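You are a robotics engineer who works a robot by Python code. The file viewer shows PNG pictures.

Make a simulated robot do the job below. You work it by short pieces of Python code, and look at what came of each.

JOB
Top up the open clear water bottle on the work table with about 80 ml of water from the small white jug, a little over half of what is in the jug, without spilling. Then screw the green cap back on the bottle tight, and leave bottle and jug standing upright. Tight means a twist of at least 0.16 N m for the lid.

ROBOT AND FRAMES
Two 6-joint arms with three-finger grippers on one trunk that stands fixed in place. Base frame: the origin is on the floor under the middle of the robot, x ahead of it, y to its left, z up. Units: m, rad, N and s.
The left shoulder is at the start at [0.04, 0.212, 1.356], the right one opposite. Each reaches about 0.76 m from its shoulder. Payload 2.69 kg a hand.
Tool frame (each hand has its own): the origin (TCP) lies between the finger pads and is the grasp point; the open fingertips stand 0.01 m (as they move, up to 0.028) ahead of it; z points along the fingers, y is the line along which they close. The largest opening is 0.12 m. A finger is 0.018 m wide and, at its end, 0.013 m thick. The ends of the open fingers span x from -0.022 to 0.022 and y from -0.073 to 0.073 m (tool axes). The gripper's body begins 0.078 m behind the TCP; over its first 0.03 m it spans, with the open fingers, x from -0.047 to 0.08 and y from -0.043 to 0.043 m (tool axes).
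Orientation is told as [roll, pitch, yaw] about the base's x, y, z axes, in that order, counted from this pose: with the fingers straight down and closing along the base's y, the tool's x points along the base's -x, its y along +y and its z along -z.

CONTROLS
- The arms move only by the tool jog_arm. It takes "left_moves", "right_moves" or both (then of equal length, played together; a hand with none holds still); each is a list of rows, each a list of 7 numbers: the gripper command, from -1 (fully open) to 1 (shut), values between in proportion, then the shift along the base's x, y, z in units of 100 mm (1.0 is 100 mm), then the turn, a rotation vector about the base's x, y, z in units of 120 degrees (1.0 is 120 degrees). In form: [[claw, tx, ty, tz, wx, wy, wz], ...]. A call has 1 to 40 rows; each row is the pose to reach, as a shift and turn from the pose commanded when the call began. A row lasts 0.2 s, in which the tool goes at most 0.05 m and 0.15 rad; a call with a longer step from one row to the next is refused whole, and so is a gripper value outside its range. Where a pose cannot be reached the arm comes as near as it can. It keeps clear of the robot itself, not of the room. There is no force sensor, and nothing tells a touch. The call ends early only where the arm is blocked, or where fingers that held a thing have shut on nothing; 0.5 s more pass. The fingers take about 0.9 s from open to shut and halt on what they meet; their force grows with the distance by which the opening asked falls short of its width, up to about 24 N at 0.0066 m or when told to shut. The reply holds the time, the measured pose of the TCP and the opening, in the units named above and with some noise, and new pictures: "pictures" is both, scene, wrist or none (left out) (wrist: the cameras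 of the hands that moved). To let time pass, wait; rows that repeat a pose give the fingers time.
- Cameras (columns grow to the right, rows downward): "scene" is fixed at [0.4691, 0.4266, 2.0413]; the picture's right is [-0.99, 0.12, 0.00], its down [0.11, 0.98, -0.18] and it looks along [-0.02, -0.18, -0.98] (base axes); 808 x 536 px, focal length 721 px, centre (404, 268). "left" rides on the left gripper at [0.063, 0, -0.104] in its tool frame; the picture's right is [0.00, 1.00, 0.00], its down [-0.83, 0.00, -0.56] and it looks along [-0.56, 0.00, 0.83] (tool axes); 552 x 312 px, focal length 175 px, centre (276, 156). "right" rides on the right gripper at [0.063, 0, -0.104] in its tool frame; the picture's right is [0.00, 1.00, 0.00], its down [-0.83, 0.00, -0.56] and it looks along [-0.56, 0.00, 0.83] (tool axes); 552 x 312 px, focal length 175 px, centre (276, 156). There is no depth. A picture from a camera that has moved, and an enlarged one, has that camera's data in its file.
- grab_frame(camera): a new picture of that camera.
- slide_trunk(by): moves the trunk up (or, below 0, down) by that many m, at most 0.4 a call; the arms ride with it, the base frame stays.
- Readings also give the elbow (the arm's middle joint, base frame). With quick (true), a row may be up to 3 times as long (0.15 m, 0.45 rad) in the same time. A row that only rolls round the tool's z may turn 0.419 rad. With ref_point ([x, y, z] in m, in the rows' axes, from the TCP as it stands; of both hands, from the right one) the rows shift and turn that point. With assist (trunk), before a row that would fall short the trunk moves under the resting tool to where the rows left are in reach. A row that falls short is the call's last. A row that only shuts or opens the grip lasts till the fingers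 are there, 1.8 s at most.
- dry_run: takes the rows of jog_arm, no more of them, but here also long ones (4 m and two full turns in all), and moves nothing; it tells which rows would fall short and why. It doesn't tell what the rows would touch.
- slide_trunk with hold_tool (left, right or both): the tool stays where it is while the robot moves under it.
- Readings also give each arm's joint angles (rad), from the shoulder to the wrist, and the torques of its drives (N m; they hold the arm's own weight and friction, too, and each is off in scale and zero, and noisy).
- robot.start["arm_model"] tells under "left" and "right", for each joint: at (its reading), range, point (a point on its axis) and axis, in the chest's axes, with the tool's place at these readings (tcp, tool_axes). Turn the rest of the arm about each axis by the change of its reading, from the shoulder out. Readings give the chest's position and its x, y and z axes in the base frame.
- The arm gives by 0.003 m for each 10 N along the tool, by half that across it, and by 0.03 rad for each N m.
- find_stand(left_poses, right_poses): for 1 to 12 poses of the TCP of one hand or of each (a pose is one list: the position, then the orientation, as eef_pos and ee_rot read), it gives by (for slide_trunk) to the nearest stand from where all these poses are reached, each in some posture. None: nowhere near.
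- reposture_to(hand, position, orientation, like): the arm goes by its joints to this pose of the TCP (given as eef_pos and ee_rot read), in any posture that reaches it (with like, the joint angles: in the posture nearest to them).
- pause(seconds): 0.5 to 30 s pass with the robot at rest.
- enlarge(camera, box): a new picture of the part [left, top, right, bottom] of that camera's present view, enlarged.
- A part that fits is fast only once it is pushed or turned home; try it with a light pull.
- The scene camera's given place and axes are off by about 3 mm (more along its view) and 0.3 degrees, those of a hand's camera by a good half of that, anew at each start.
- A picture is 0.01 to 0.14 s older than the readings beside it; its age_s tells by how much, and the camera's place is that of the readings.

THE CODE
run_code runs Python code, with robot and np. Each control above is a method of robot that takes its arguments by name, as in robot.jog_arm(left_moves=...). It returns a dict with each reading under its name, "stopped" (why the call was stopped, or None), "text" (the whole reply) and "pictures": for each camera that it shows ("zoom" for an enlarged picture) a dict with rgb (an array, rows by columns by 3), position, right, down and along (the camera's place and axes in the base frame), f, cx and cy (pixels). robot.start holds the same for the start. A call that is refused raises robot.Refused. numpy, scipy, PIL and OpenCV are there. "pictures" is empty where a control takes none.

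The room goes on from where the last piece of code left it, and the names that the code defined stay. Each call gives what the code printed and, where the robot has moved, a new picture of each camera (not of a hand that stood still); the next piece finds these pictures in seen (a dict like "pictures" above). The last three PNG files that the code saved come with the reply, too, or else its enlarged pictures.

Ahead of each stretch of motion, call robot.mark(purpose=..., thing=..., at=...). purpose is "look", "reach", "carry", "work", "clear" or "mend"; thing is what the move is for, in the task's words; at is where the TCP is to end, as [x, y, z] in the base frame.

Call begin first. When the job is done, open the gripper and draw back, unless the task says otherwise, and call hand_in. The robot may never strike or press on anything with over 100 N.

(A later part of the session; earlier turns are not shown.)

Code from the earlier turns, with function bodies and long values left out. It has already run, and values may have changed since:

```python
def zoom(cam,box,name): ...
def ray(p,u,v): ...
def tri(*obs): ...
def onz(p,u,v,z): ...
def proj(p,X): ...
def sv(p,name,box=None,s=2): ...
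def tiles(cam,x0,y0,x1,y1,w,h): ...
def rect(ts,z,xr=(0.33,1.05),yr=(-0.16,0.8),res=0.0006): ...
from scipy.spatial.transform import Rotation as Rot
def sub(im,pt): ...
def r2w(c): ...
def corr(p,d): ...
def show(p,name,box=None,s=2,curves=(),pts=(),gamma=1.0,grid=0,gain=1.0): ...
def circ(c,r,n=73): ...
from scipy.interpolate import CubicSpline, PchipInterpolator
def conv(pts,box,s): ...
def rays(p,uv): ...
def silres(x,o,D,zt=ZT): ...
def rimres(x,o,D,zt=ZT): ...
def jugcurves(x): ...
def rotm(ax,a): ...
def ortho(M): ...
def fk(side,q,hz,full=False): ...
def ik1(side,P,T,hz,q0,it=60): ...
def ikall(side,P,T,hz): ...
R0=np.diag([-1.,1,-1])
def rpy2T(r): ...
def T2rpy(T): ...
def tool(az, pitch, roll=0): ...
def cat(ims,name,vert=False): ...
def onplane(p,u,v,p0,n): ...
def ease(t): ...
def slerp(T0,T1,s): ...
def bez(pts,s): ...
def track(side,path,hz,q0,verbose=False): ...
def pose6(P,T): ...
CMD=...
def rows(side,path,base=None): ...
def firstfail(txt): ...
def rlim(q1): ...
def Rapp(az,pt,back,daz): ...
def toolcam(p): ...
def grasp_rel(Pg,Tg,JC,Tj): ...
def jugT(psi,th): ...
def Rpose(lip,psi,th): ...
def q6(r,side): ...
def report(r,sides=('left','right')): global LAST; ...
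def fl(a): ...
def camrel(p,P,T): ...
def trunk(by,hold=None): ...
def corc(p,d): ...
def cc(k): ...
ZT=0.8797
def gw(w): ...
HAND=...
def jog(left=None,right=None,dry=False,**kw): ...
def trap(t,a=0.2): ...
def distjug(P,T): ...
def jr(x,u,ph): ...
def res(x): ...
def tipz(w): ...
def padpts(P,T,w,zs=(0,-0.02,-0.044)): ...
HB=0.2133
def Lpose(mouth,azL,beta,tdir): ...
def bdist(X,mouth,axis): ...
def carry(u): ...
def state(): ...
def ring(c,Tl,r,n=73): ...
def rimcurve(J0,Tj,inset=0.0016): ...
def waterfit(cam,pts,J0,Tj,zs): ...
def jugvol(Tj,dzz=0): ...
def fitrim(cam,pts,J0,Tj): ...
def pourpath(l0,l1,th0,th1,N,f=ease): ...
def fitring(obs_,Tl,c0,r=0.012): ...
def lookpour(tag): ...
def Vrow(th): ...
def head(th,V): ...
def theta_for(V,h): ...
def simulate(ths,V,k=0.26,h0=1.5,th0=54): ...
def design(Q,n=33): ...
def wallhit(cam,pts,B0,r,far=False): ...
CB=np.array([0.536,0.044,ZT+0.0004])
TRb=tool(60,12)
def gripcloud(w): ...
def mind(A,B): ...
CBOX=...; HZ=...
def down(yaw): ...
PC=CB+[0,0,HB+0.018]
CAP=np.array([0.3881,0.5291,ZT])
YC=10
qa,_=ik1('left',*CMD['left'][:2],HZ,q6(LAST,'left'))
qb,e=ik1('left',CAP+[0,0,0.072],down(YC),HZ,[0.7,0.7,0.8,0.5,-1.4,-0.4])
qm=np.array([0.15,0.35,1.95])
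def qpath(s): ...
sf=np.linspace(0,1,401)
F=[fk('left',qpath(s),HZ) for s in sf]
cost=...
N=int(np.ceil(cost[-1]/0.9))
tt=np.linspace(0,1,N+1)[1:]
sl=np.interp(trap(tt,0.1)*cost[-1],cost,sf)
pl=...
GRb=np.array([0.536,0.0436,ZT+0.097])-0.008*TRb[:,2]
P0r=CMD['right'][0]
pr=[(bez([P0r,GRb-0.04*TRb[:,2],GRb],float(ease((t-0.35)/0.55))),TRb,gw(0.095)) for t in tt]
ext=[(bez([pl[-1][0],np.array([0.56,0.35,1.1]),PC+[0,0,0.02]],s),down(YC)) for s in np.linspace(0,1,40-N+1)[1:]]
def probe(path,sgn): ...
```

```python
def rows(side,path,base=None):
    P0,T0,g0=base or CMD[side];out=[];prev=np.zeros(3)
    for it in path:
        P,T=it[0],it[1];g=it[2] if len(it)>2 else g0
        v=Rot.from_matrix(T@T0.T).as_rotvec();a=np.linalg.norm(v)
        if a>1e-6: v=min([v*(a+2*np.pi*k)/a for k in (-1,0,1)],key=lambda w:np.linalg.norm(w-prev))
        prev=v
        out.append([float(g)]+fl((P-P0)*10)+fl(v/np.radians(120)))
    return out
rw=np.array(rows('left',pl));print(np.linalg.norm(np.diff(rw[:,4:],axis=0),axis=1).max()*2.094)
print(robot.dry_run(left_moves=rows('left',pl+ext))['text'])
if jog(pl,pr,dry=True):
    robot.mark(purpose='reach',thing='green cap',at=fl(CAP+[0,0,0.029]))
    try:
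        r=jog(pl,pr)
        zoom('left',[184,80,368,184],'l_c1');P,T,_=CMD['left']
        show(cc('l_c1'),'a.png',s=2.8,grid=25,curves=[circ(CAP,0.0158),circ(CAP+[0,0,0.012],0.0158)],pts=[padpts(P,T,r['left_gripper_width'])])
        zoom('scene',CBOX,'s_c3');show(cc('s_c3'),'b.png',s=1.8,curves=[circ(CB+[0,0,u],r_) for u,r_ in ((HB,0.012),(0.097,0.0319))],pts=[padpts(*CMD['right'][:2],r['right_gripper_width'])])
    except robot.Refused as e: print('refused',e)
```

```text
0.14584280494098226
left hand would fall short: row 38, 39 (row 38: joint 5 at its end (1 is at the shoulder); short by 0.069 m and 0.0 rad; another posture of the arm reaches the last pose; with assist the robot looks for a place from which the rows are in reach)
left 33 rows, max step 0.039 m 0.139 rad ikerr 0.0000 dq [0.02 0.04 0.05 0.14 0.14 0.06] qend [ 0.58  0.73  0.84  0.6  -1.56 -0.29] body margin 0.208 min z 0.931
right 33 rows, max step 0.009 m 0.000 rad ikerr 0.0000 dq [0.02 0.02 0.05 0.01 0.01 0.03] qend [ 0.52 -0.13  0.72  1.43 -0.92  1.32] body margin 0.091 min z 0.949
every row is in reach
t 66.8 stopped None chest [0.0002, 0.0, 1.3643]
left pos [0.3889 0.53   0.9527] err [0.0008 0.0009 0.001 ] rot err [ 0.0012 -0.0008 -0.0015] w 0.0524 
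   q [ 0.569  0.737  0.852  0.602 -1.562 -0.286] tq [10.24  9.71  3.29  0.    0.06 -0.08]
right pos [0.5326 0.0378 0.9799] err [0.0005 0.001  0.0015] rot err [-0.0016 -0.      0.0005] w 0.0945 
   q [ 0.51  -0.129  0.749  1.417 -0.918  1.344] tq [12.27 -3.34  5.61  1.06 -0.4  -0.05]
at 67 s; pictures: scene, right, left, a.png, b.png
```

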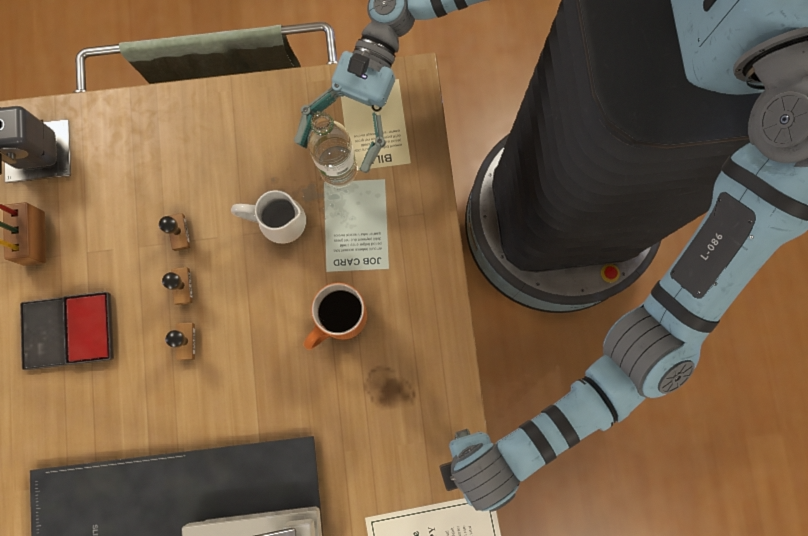

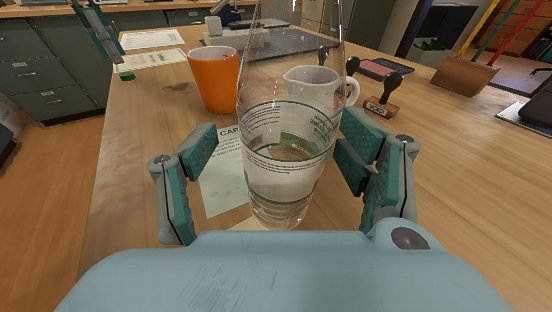

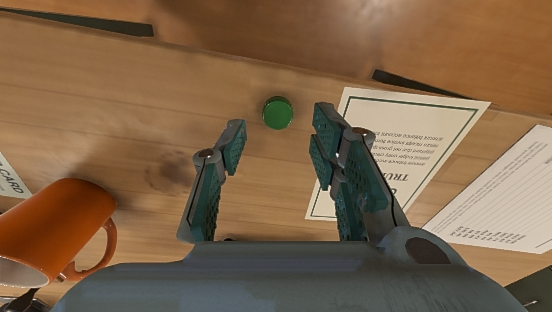

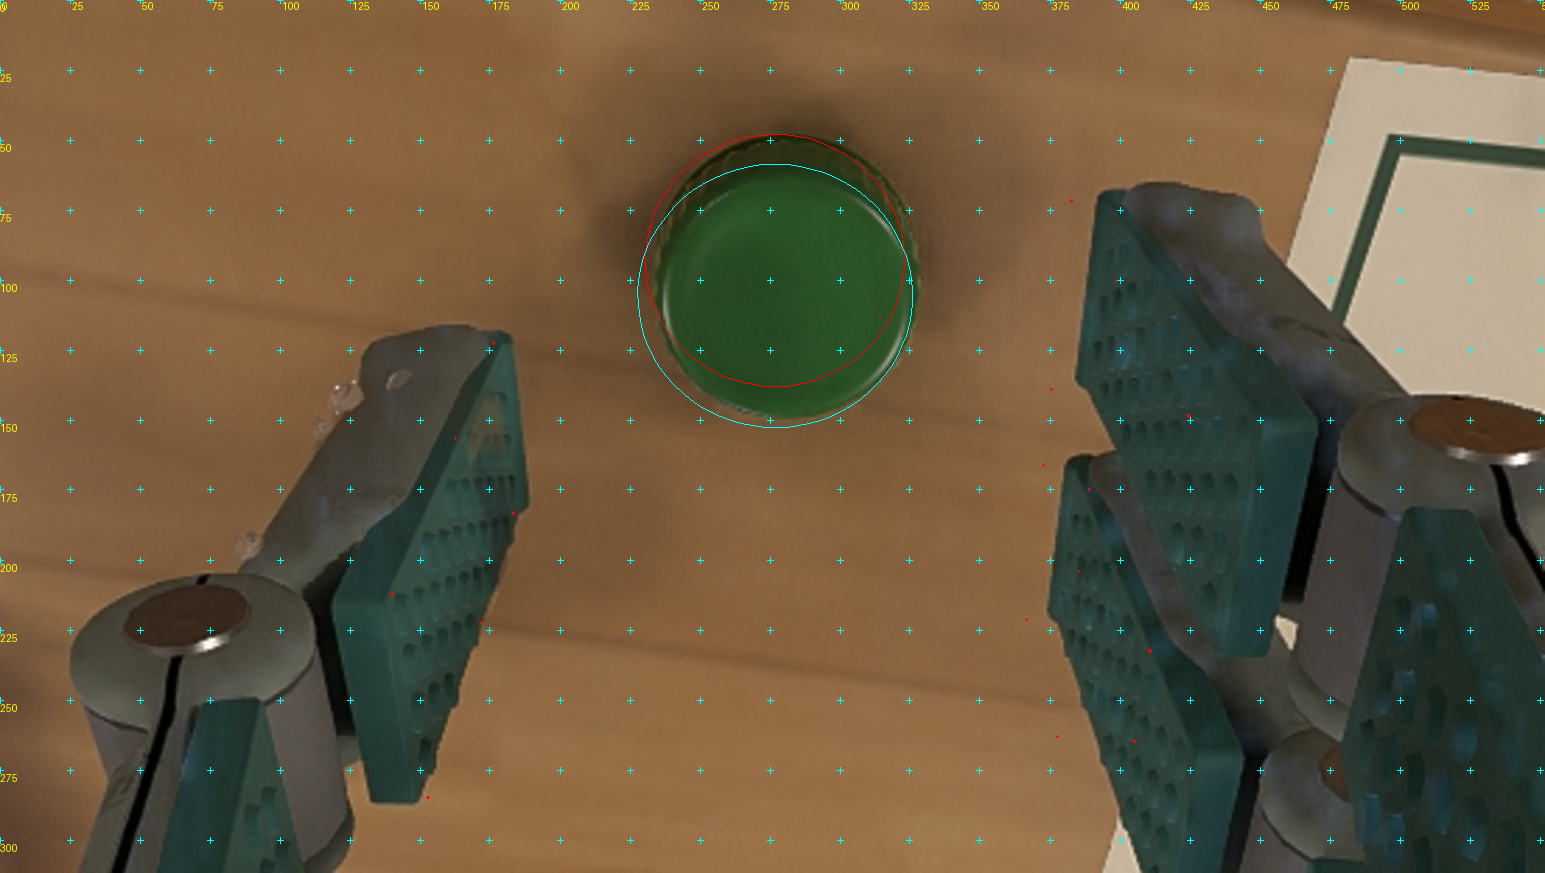

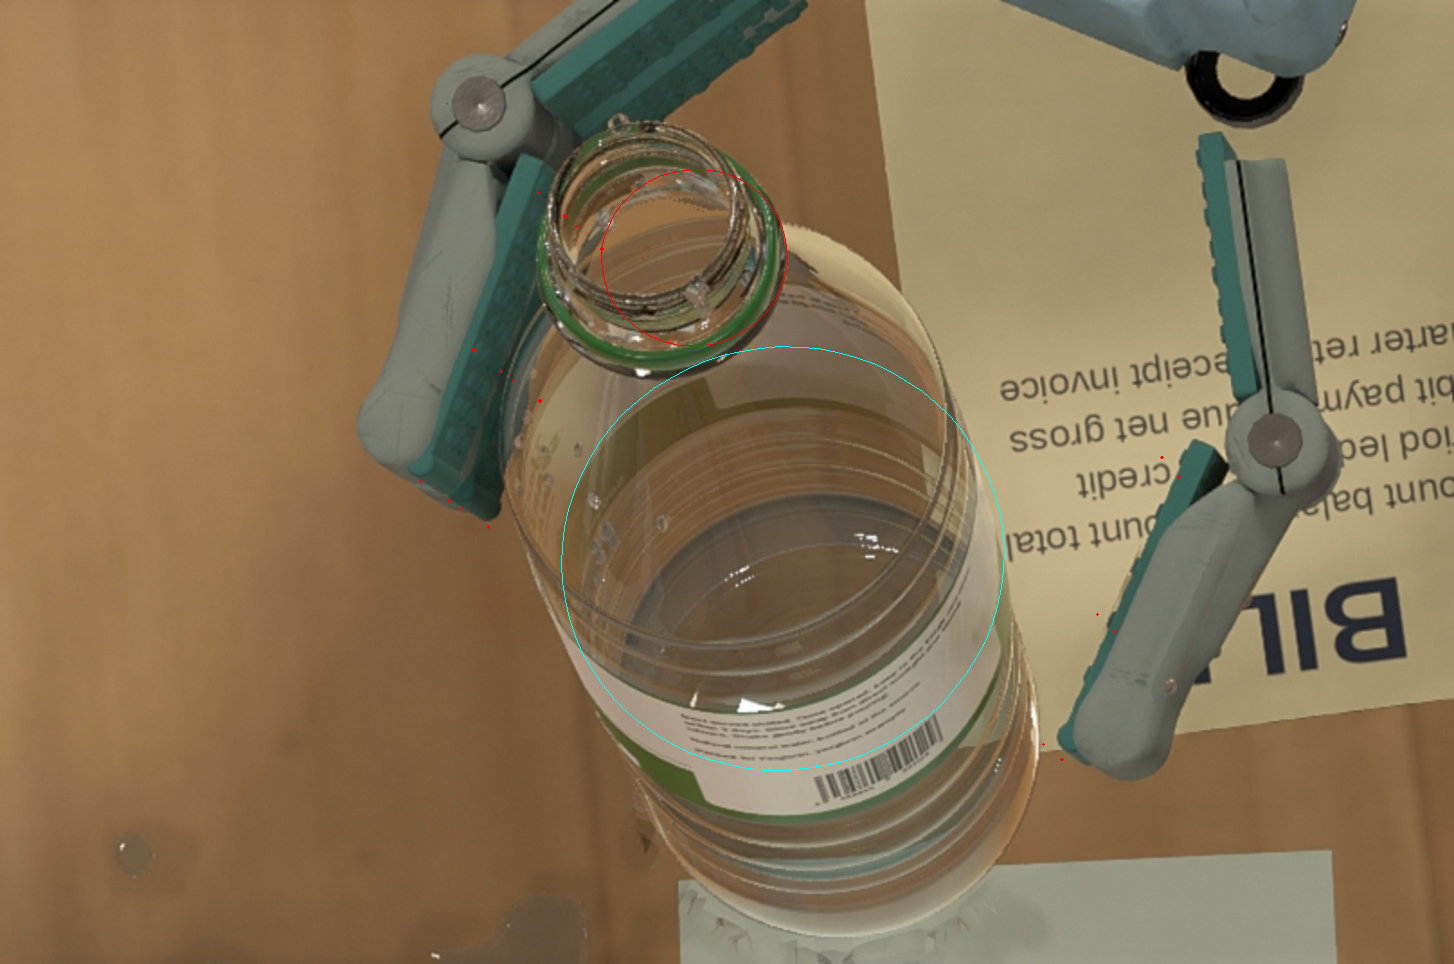

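```python
P0l,Tl0,_=CMD['left'];GC=CAP+[0,0,0.0295]-0.0004*Tl0[:,0]-0.0003*Tl0[:,1]
GRb2=GRb+0.0012*TRb[:,1]
ws=[0.086,0.078,0.073,0.069,0.065,0.061,0.056,0.056]
pl=[(P0l+(GC-P0l)*float(ease(s)),Tl0,gw(0.045)) for s in np.linspace(0,1,9)[1:]];pr=[(GRb2,TRb,gw(w)) for w in ws]
if jog(pl,pr,dry=True):
    r=jog(pl,pr)
    zoom('left',[184,80,368,184],'l_c2');P,T,_=CMD['left']
    show(cc('l_c2'),'a.png',s=2.8,grid=25,curves=[circ(CAP,0.0158),circ(CAP+[0,0,0.012],0.0158)],pts=[padpts(P,T,r['left_gripper_width'])])
    zoom('right',[82,46,174,98],'r_c2');show(cc('r_c2'),'b.png',(150,60,400,260),s=5,grid=25,pts=[padpts(P,T,r['left_gripper_width'],(0,))])
    zoom('scene',CBOX,'s_c4');show(cc('s_c4'),'c.png',s=1.8,curves=[circ(CB+[0,0,u],r_) for u,r_ in ((HB,0.012),(0.0625,0.0319))],grid=50)
```

```text
left 8 rows, max step 0.008 m 0.000 rad ikerr 0.0000 dq [0.02 0.01 0.05 0.01 0.04 0.02] qend [ 0.66  0.67  0.56  0.52 -1.37 -0.39] body margin 0.929 min z 0.889
right 8 rows, max step 0.001 m 0.000 rad ikerr 0.0000 dq [0.01 0.   0.01 0.01 0.   0.01] qend [ 0.52 -0.13  0.71  1.44 -0.92  1.32] body margin 0.091 min z 0.949
every row is in reach
t 69.1 stopped None chest [-0.0003, -0.0001, 1.3643]
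left pos [0.3882 0.5283 0.9086] err [-0.0003 -0.0006 -0.0006] rot err [ 0.0002 -0.001  -0.0015] w 0.045 
   q [ 0.648  0.672  0.581  0.531 -1.377 -0.387] tq [ 9.9   8.44  3.87 -0.05  0.01 -0.01]
right pos [0.5329 0.0364 0.9808] err [-0.0002  0.0002  0.0024] rot err [-0.0021  0.001  -0.0006] w 0.0624 
   q [ 0.518 -0.127  0.735  1.424 -0.918  1.337] tq [11.54 -3.39  5.31  0.92 -0.34 -0.06]
at 69 s; pictures: scene, right, left, a.png, b.png, c.png
```

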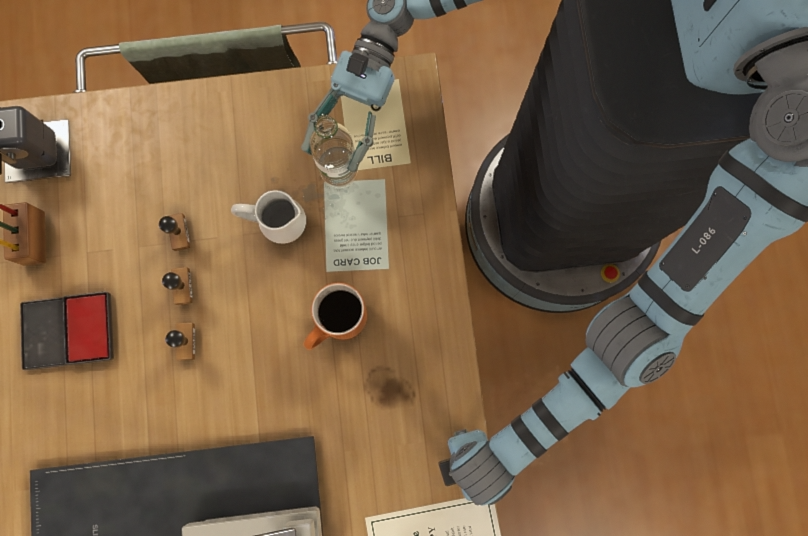

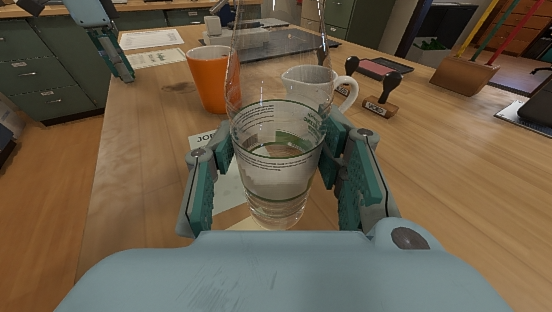

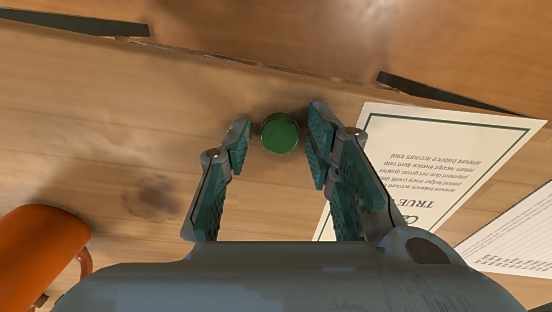

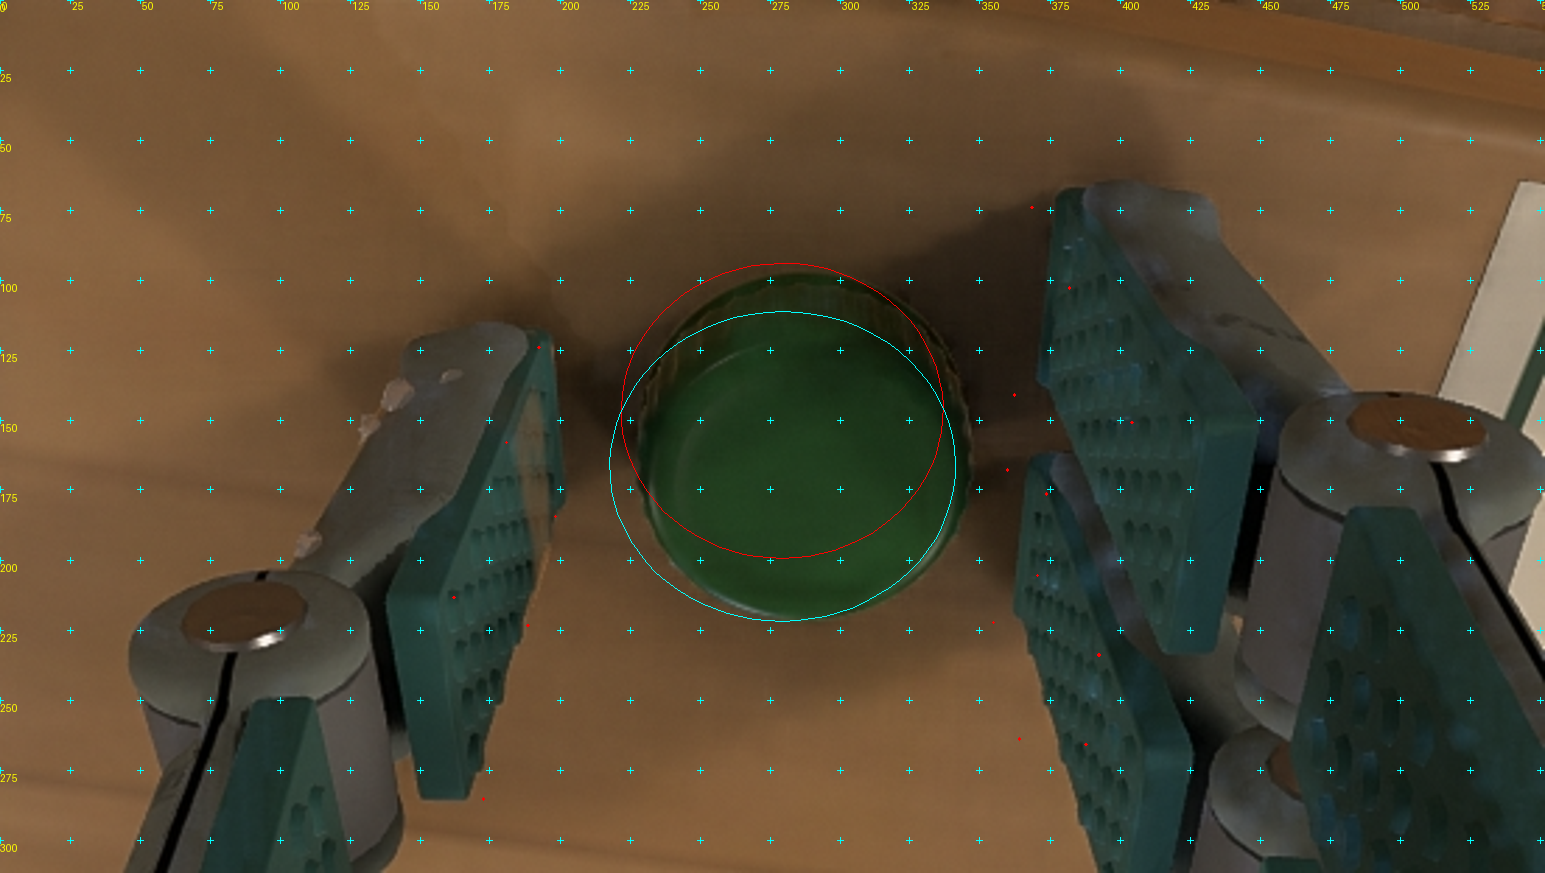

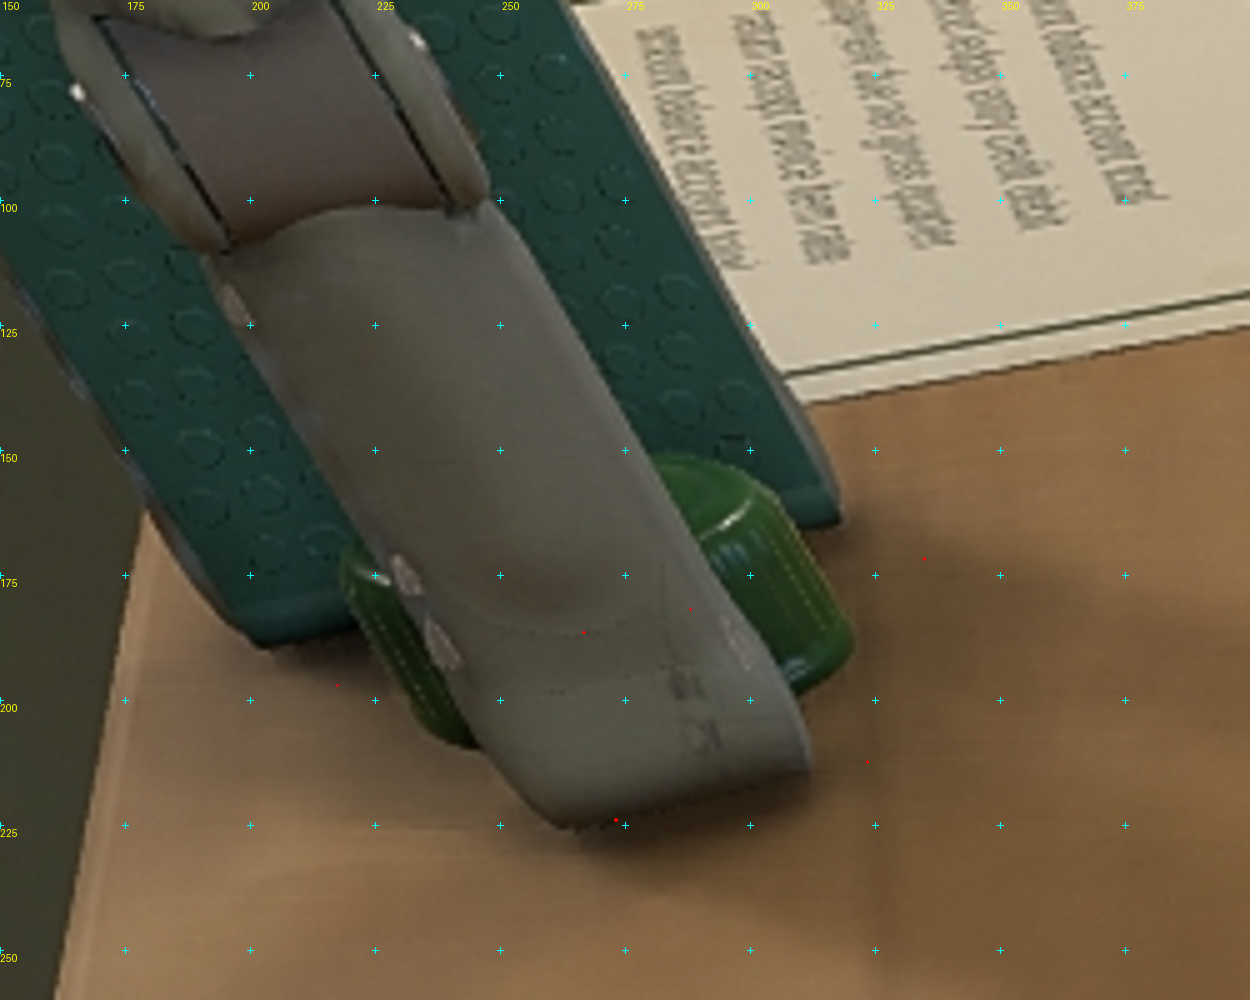

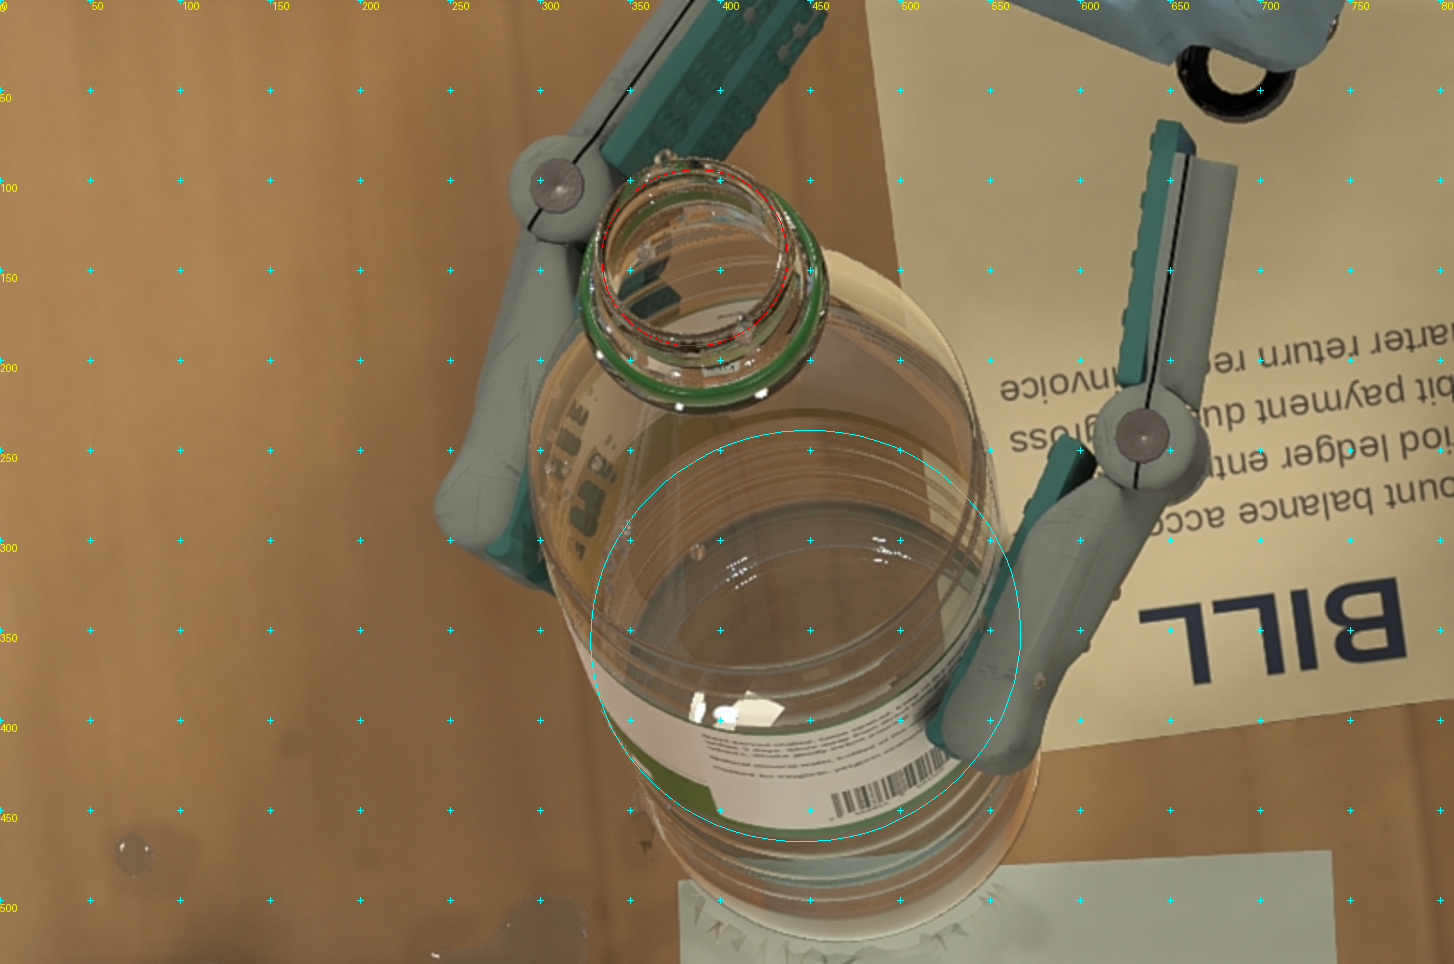

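```python
GC2=GC-0.001*Tl0[:,0]+0.0003*Tl0[:,1]+[0,0,0.0003]
r=jog(left=[(GC2,Tl0,gw(w)) for w in (0.041,0.036,0.032)]+[(GC2,Tl0,1.0)])
zoom('left',[230,105,330,161],'l_c3');P,T,_=CMD['left']
show(cc('l_c3'),'a.png',s=2.8,grid=25,gamma=0.7)
zoom('right',[82,46,174,98],'r_c3');show(cc('r_c3'),'b.png',(150,60,400,260),s=4,grid=25)
```

```text
t 70.5 stopped None chest [-0.0003, -0.0002, 1.3643]
left pos [0.3899 0.529  0.9089] err [ 0.0004 -0.0003 -0.0006] rot err [ 0.0002 -0.001  -0.0015] w 0.0307 
   q [ 0.672  0.67   0.539  0.52  -1.361 -0.403] tq [10.37  8.    3.7  -0.07  0.07 -0.05]
at 71 s; pictures: scene, left, a.png, b.png
```

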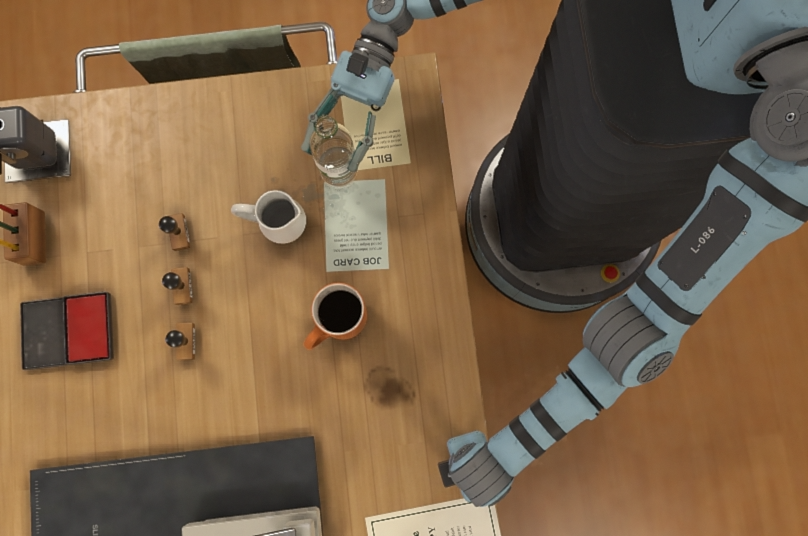

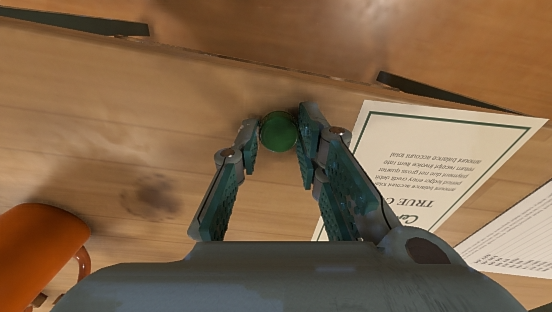

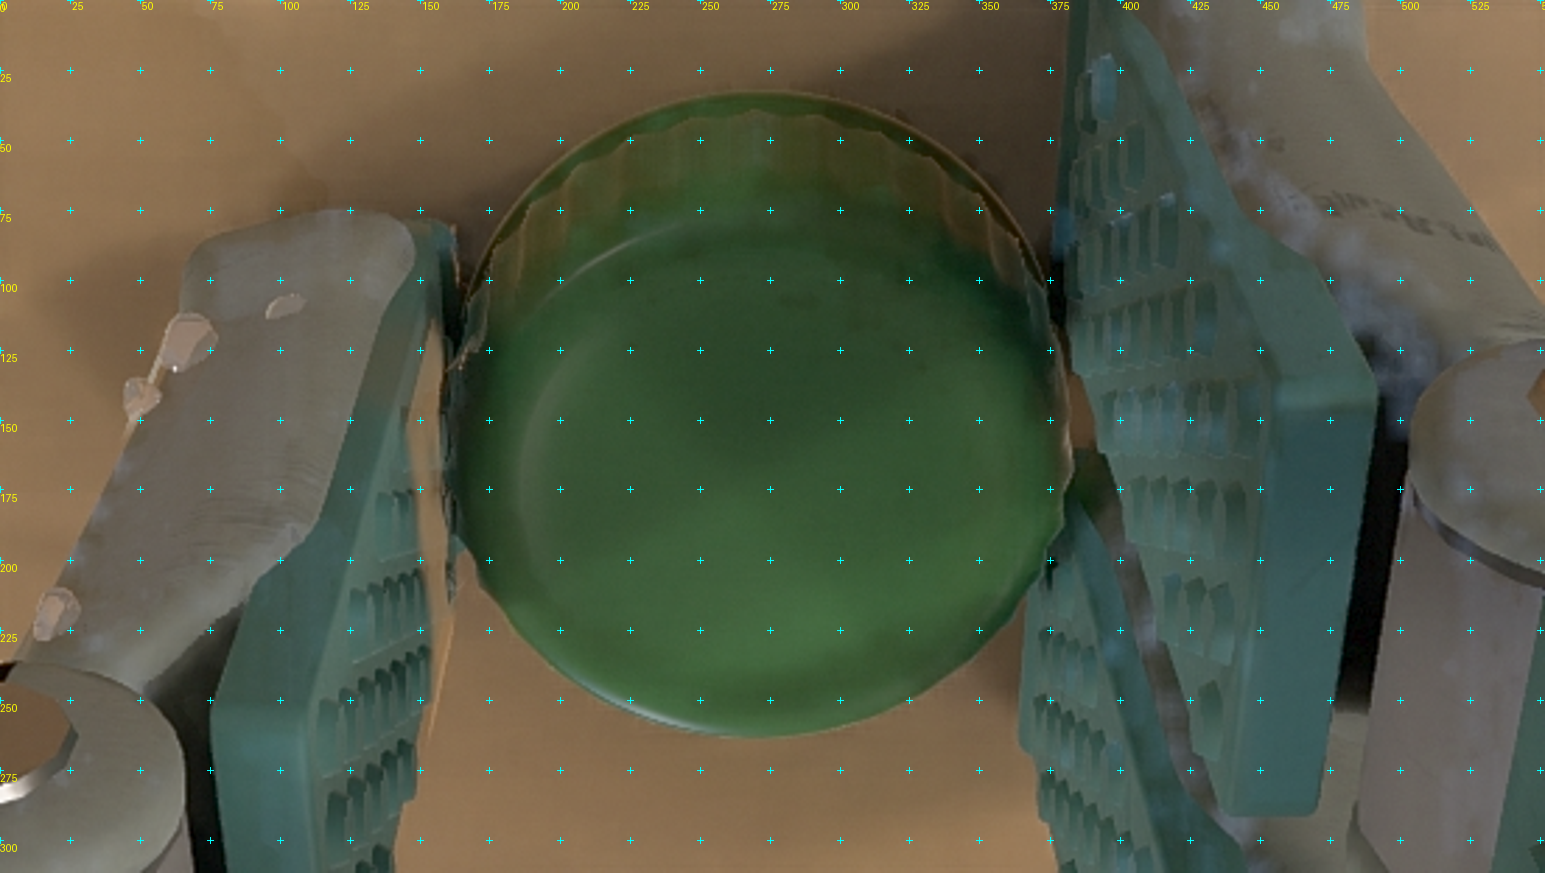

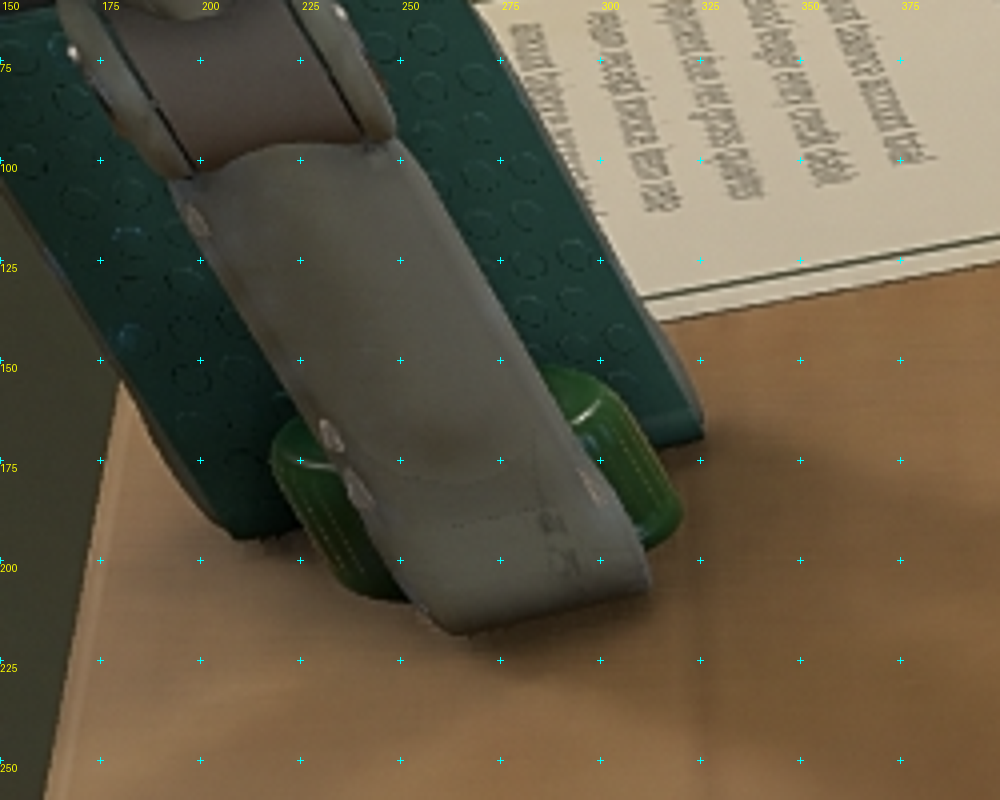

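```python
MO=np.array([0.536,0.0435,1.0938]);CZ=0.030;Y0=151
SH=np.array([0.0397,0.2119,0])
def polar(P): d=P-SH;return np.hypot(d[0],d[1]),np.arctan2(d[1],d[0]),P[2]
def unpolar(r_,a,z): return np.array([SH[0]+r_*np.cos(a),SH[1]+r_*np.sin(a),z])
Pa=MO+[0,0,CZ+0.022];r0,a0,z0=polar(GC2);r1,a1,z1=polar(Pa)
N=22;pl=[]
for s in np.linspace(0,1,N+1)[1:]:
    zz=float(ease(s/0.8));aa=float(ease((s-0.08)/0.92))
    pl.append((unpolar(r0+(r1-r0)*float(ease((s-0.06)/0.84)),a0+(a1-a0)*aa,z0+(z1-z0)*zz),down(YC+(Y0-YC)*float(trap((s-0.06)/0.94,0.15))),1.0))
cl=[]
for P,T,g_ in pl:
    X=gripcloud(0.031)@T.T+P
    cl.append((round(1000*float(bdist(X,MO,np.array([0,0,1.])).min())),round(1000*float(np.linalg.norm(X-[0.553,0.289,0.975],axis=1).min())),round(1000*mind(X,gripcloud(0.062)@TRb.T+GRb2))))
print(cl)
print('spin clearance',min(mind(gripcloud(0.031)@down(y).T+MO+[0,0,0.018],gripcloud(0.062)@TRb.T+GRb2) for y in range(0,360,15)))
if jog(pl,dry=True):
    robot.mark(purpose='carry',thing='green cap',at=fl(MO+[0,0,0.021]))
    r=jog(pl)
    zoom('left',[226,84,334,160],'l_m1');P,T,_=CMD['left']
    show(cc('l_m1'),'a.png',(120,0,440,312),s=3.5,grid=25,gamma=0.8,curves=[circ(P-[0,0,CZ],0.0158),circ(MO,0.0125),circ(MO-[0,0,0.0125],0.0158)])
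    zoom('scene',[CBOX[0]-10,CBOX[1]-20,CBOX[2]-10,CBOX[3]-20],'s_m1');show(cc('s_m1'),'b.png',s=1.8,grid=50,curves=[circ(P-[0,0,CZ],0.0158),circ(MO,0.012)])
```

```text
[(429, 234, 418), (430, 235, 418), (428, 233, 416), (417, 228, 405), (397, 220, 386), (374, 198, 365), (348, 173, 342), (313, 145, 311), (277, 115, 283), (239, 91, 261), (206, 80, 247), (179, 87, 220), (159, 104, 190), (142, 125, 164), (105, 151, 147), (70, 176, 139), (41, 199, 123), (25, 217, 100), (25, 233, 82), (25, 246, 69), (25, 255, 60), (25, 258, 57)]
spin clearance 0.035852292037366354
left 22 rows, max step 0.044 m 0.140 rad ikerr 0.0000 dq [0.06 0.08 0.06 0.06 0.06 0.2 ] qend [ 1.28 -0.34  0.62 -0.1  -1.91  2.93] body margin 0.059 min z 0.892
every row is in reach
t 72.5 stopped stopped in row 8 (left hand): the held thing left the tool; the commanded pose is now the measured one chest [0.0001, -0.0008, 1.3643]
left pos [0.4654 0.4495 1.0072] err [-0.0706  0.406  -0.1386] rot err [ 0.0043  0.0019 -1.7714] w 0.0002 
   q [ 0.801  0.536  0.89   0.367 -1.751  0.531] tq [13.26  6.12  3.99  0.02  0.06 -0.06]
time: 72.5
left_eef_pos: [0.4654, 0.4495, 1.0072]
left_ee_rot: [0.001, -0.004, 0.864]
left_gripper_width: 0.0002
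left_joint angles: [0.801, 0.536, 0.0, 0.89, 0.367, -1.751, 0.531]
left_joint torques: [13.26, 6.12, -0.12, 3.99, 0.02, 0.06, -0.06]
left_elbow: [0.2414, 0.3635, 1.2109]
right_eef_pos: [0.5331, 0.0363, 0.9808]
right_ee_rot: [-0.009, 1.36, -2.103]
right_gripper_width: 0.0624
right_joint angles: [0.52, -0.127, 0.0, 0.733, 1.424, -0.918, 1.337]
right_joint torques: [11.25, -2.41, 0.92, 5.45, 0.76, -0.24, -0.09]
right_elbow: [0.2075, -0.1746, 1.1278]
left joints allow a turn about the tool's z of: [3.491, -2.443]
trunk travel left (down, up): [-0.491, 0.006]
chest position: [0.0001, -0.0008, 1.3643]
chest axes: [[1.0, 0.0001, -0.0003], [-0.0001, 1.0, 0.0004], [0.0003, -0.0004, 1.0]]
stopped in row 8 (left hand): the held thing left the tool; the commanded pose is now the measured one
at 73 s; pictures: scene, left, a.png, b.png
```

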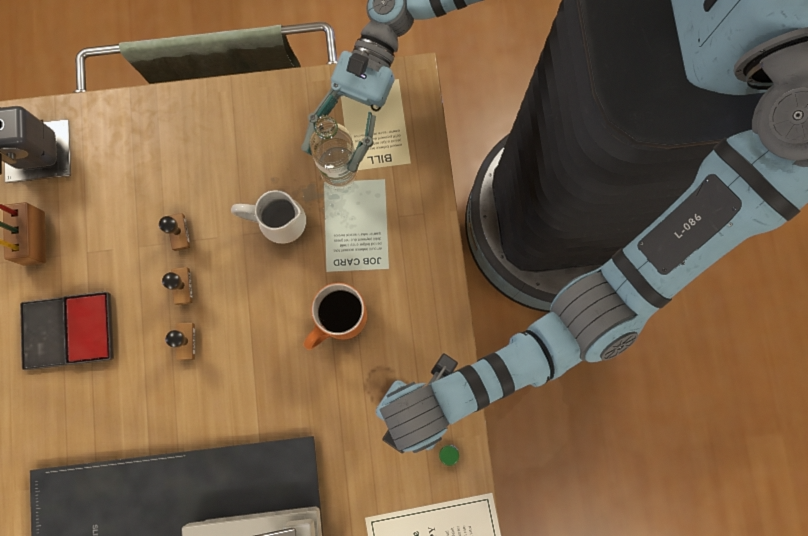

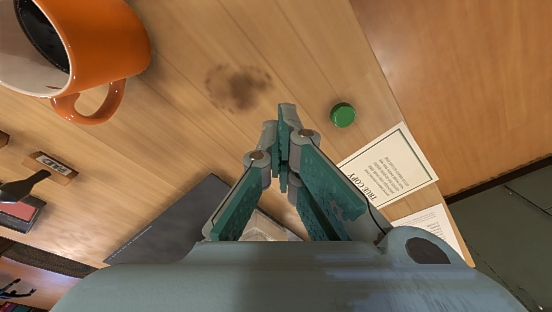

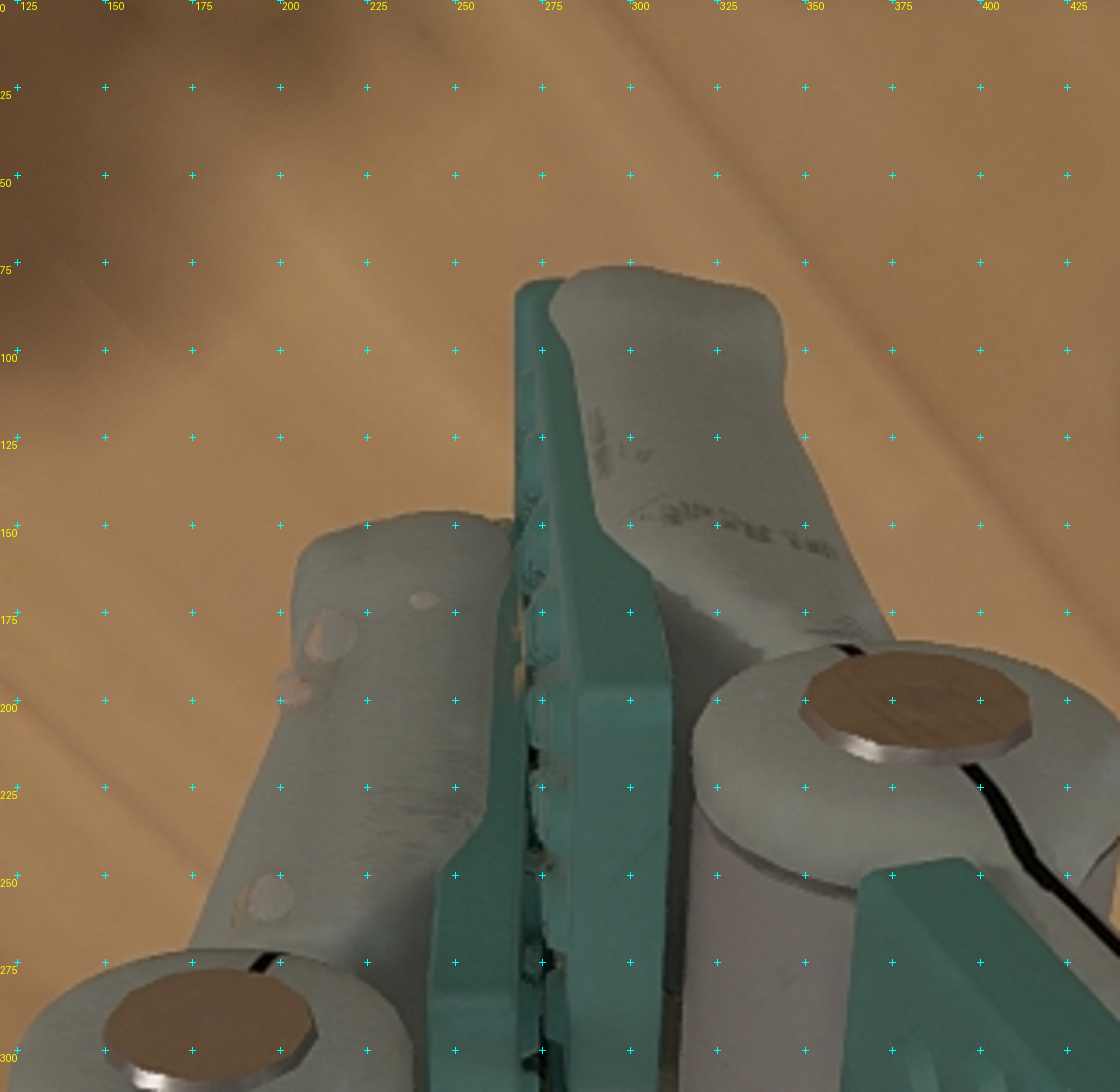

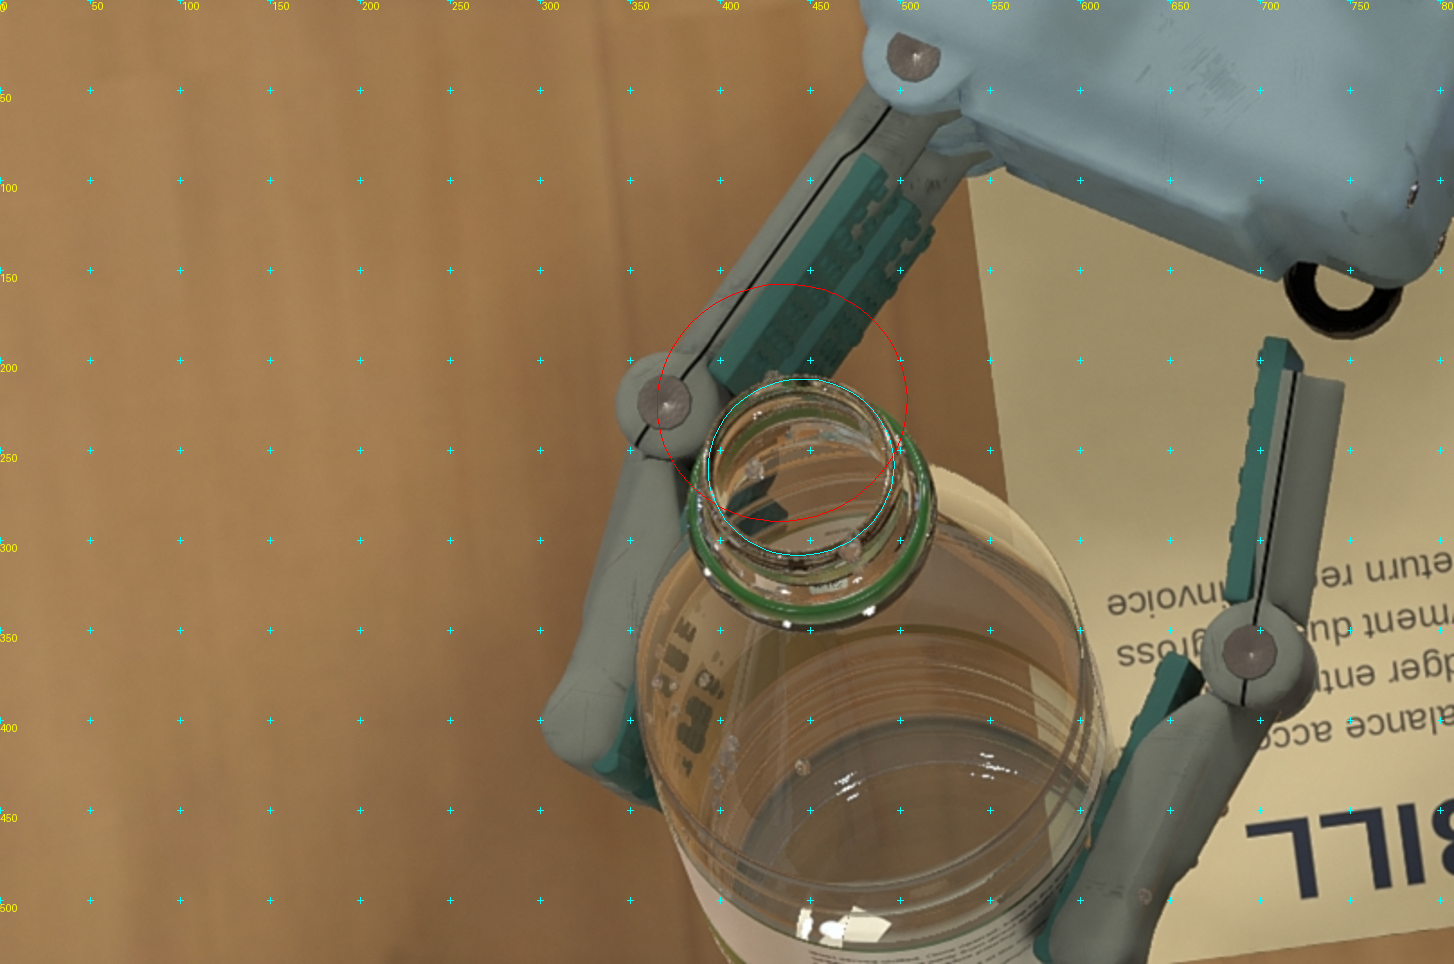

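```python
r=LAST
Pm=np.array(r['left_eef_pos']);Tm=rpy2T(r['left_ee_rot']);print(fk('left',q6(r,'left'),1.3643)[0],Pm)
CMD['left']=[Pm,Tm,1.0]
zoom('scene',[385,412,520,502],'s_cap3');a=show(cc('s_cap3'),None,(290,160,490,360),s=3.5,grid=20)
zoom('left',[297,89,389,141],'l_cap3');b=show(cc('l_cap3'),None,(176,56,376,256),s=3.5,grid=20);cat([a,b],'a.png')
zoom('right',[95,46,187,98],'r_cap3');show(cc('r_cap3'),'b.png',(170,100,370,240),s=6,grid=20)
cam=cc('r_c3');cb=onz(cam,150+513/4,60+546/4,ZT)
for h in (0,0.002,0.004):
    print(h,((proj(cam,cb+np.array([[x,y,0] for x,y in ((.022,.0153),(-.022,.0153),(.009,-.027),(-.009,-.027))])@Tl0.T+[0,0,h])-[150,60])*4).round().tolist())
show(cam,'c.png',(190,130,340,230),s=8,curves=[circ(cb,0.0158),circ(cb+[0,0,0.010],0.0158),circ(cb+[0,0,0.013],0.0135)],gamma=0.7)
```

```text
[0.4634 0.4501 1.0066] [0.4654 0.4495 1.0072]
0 [[248.0, 553.0], [714.0, 453.0], [463.0, 651.0], [661.0, 605.0]]
0.002 [[236.0, 534.0], [704.0, 434.0], [451.0, 631.0], [650.0, 586.0]]
0.004 [[224.0, 515.0], [694.0, 415.0], [439.0, 612.0], [640.0, 567.0]]
at 73 s; pictures: a.png, b.png, c.png
```

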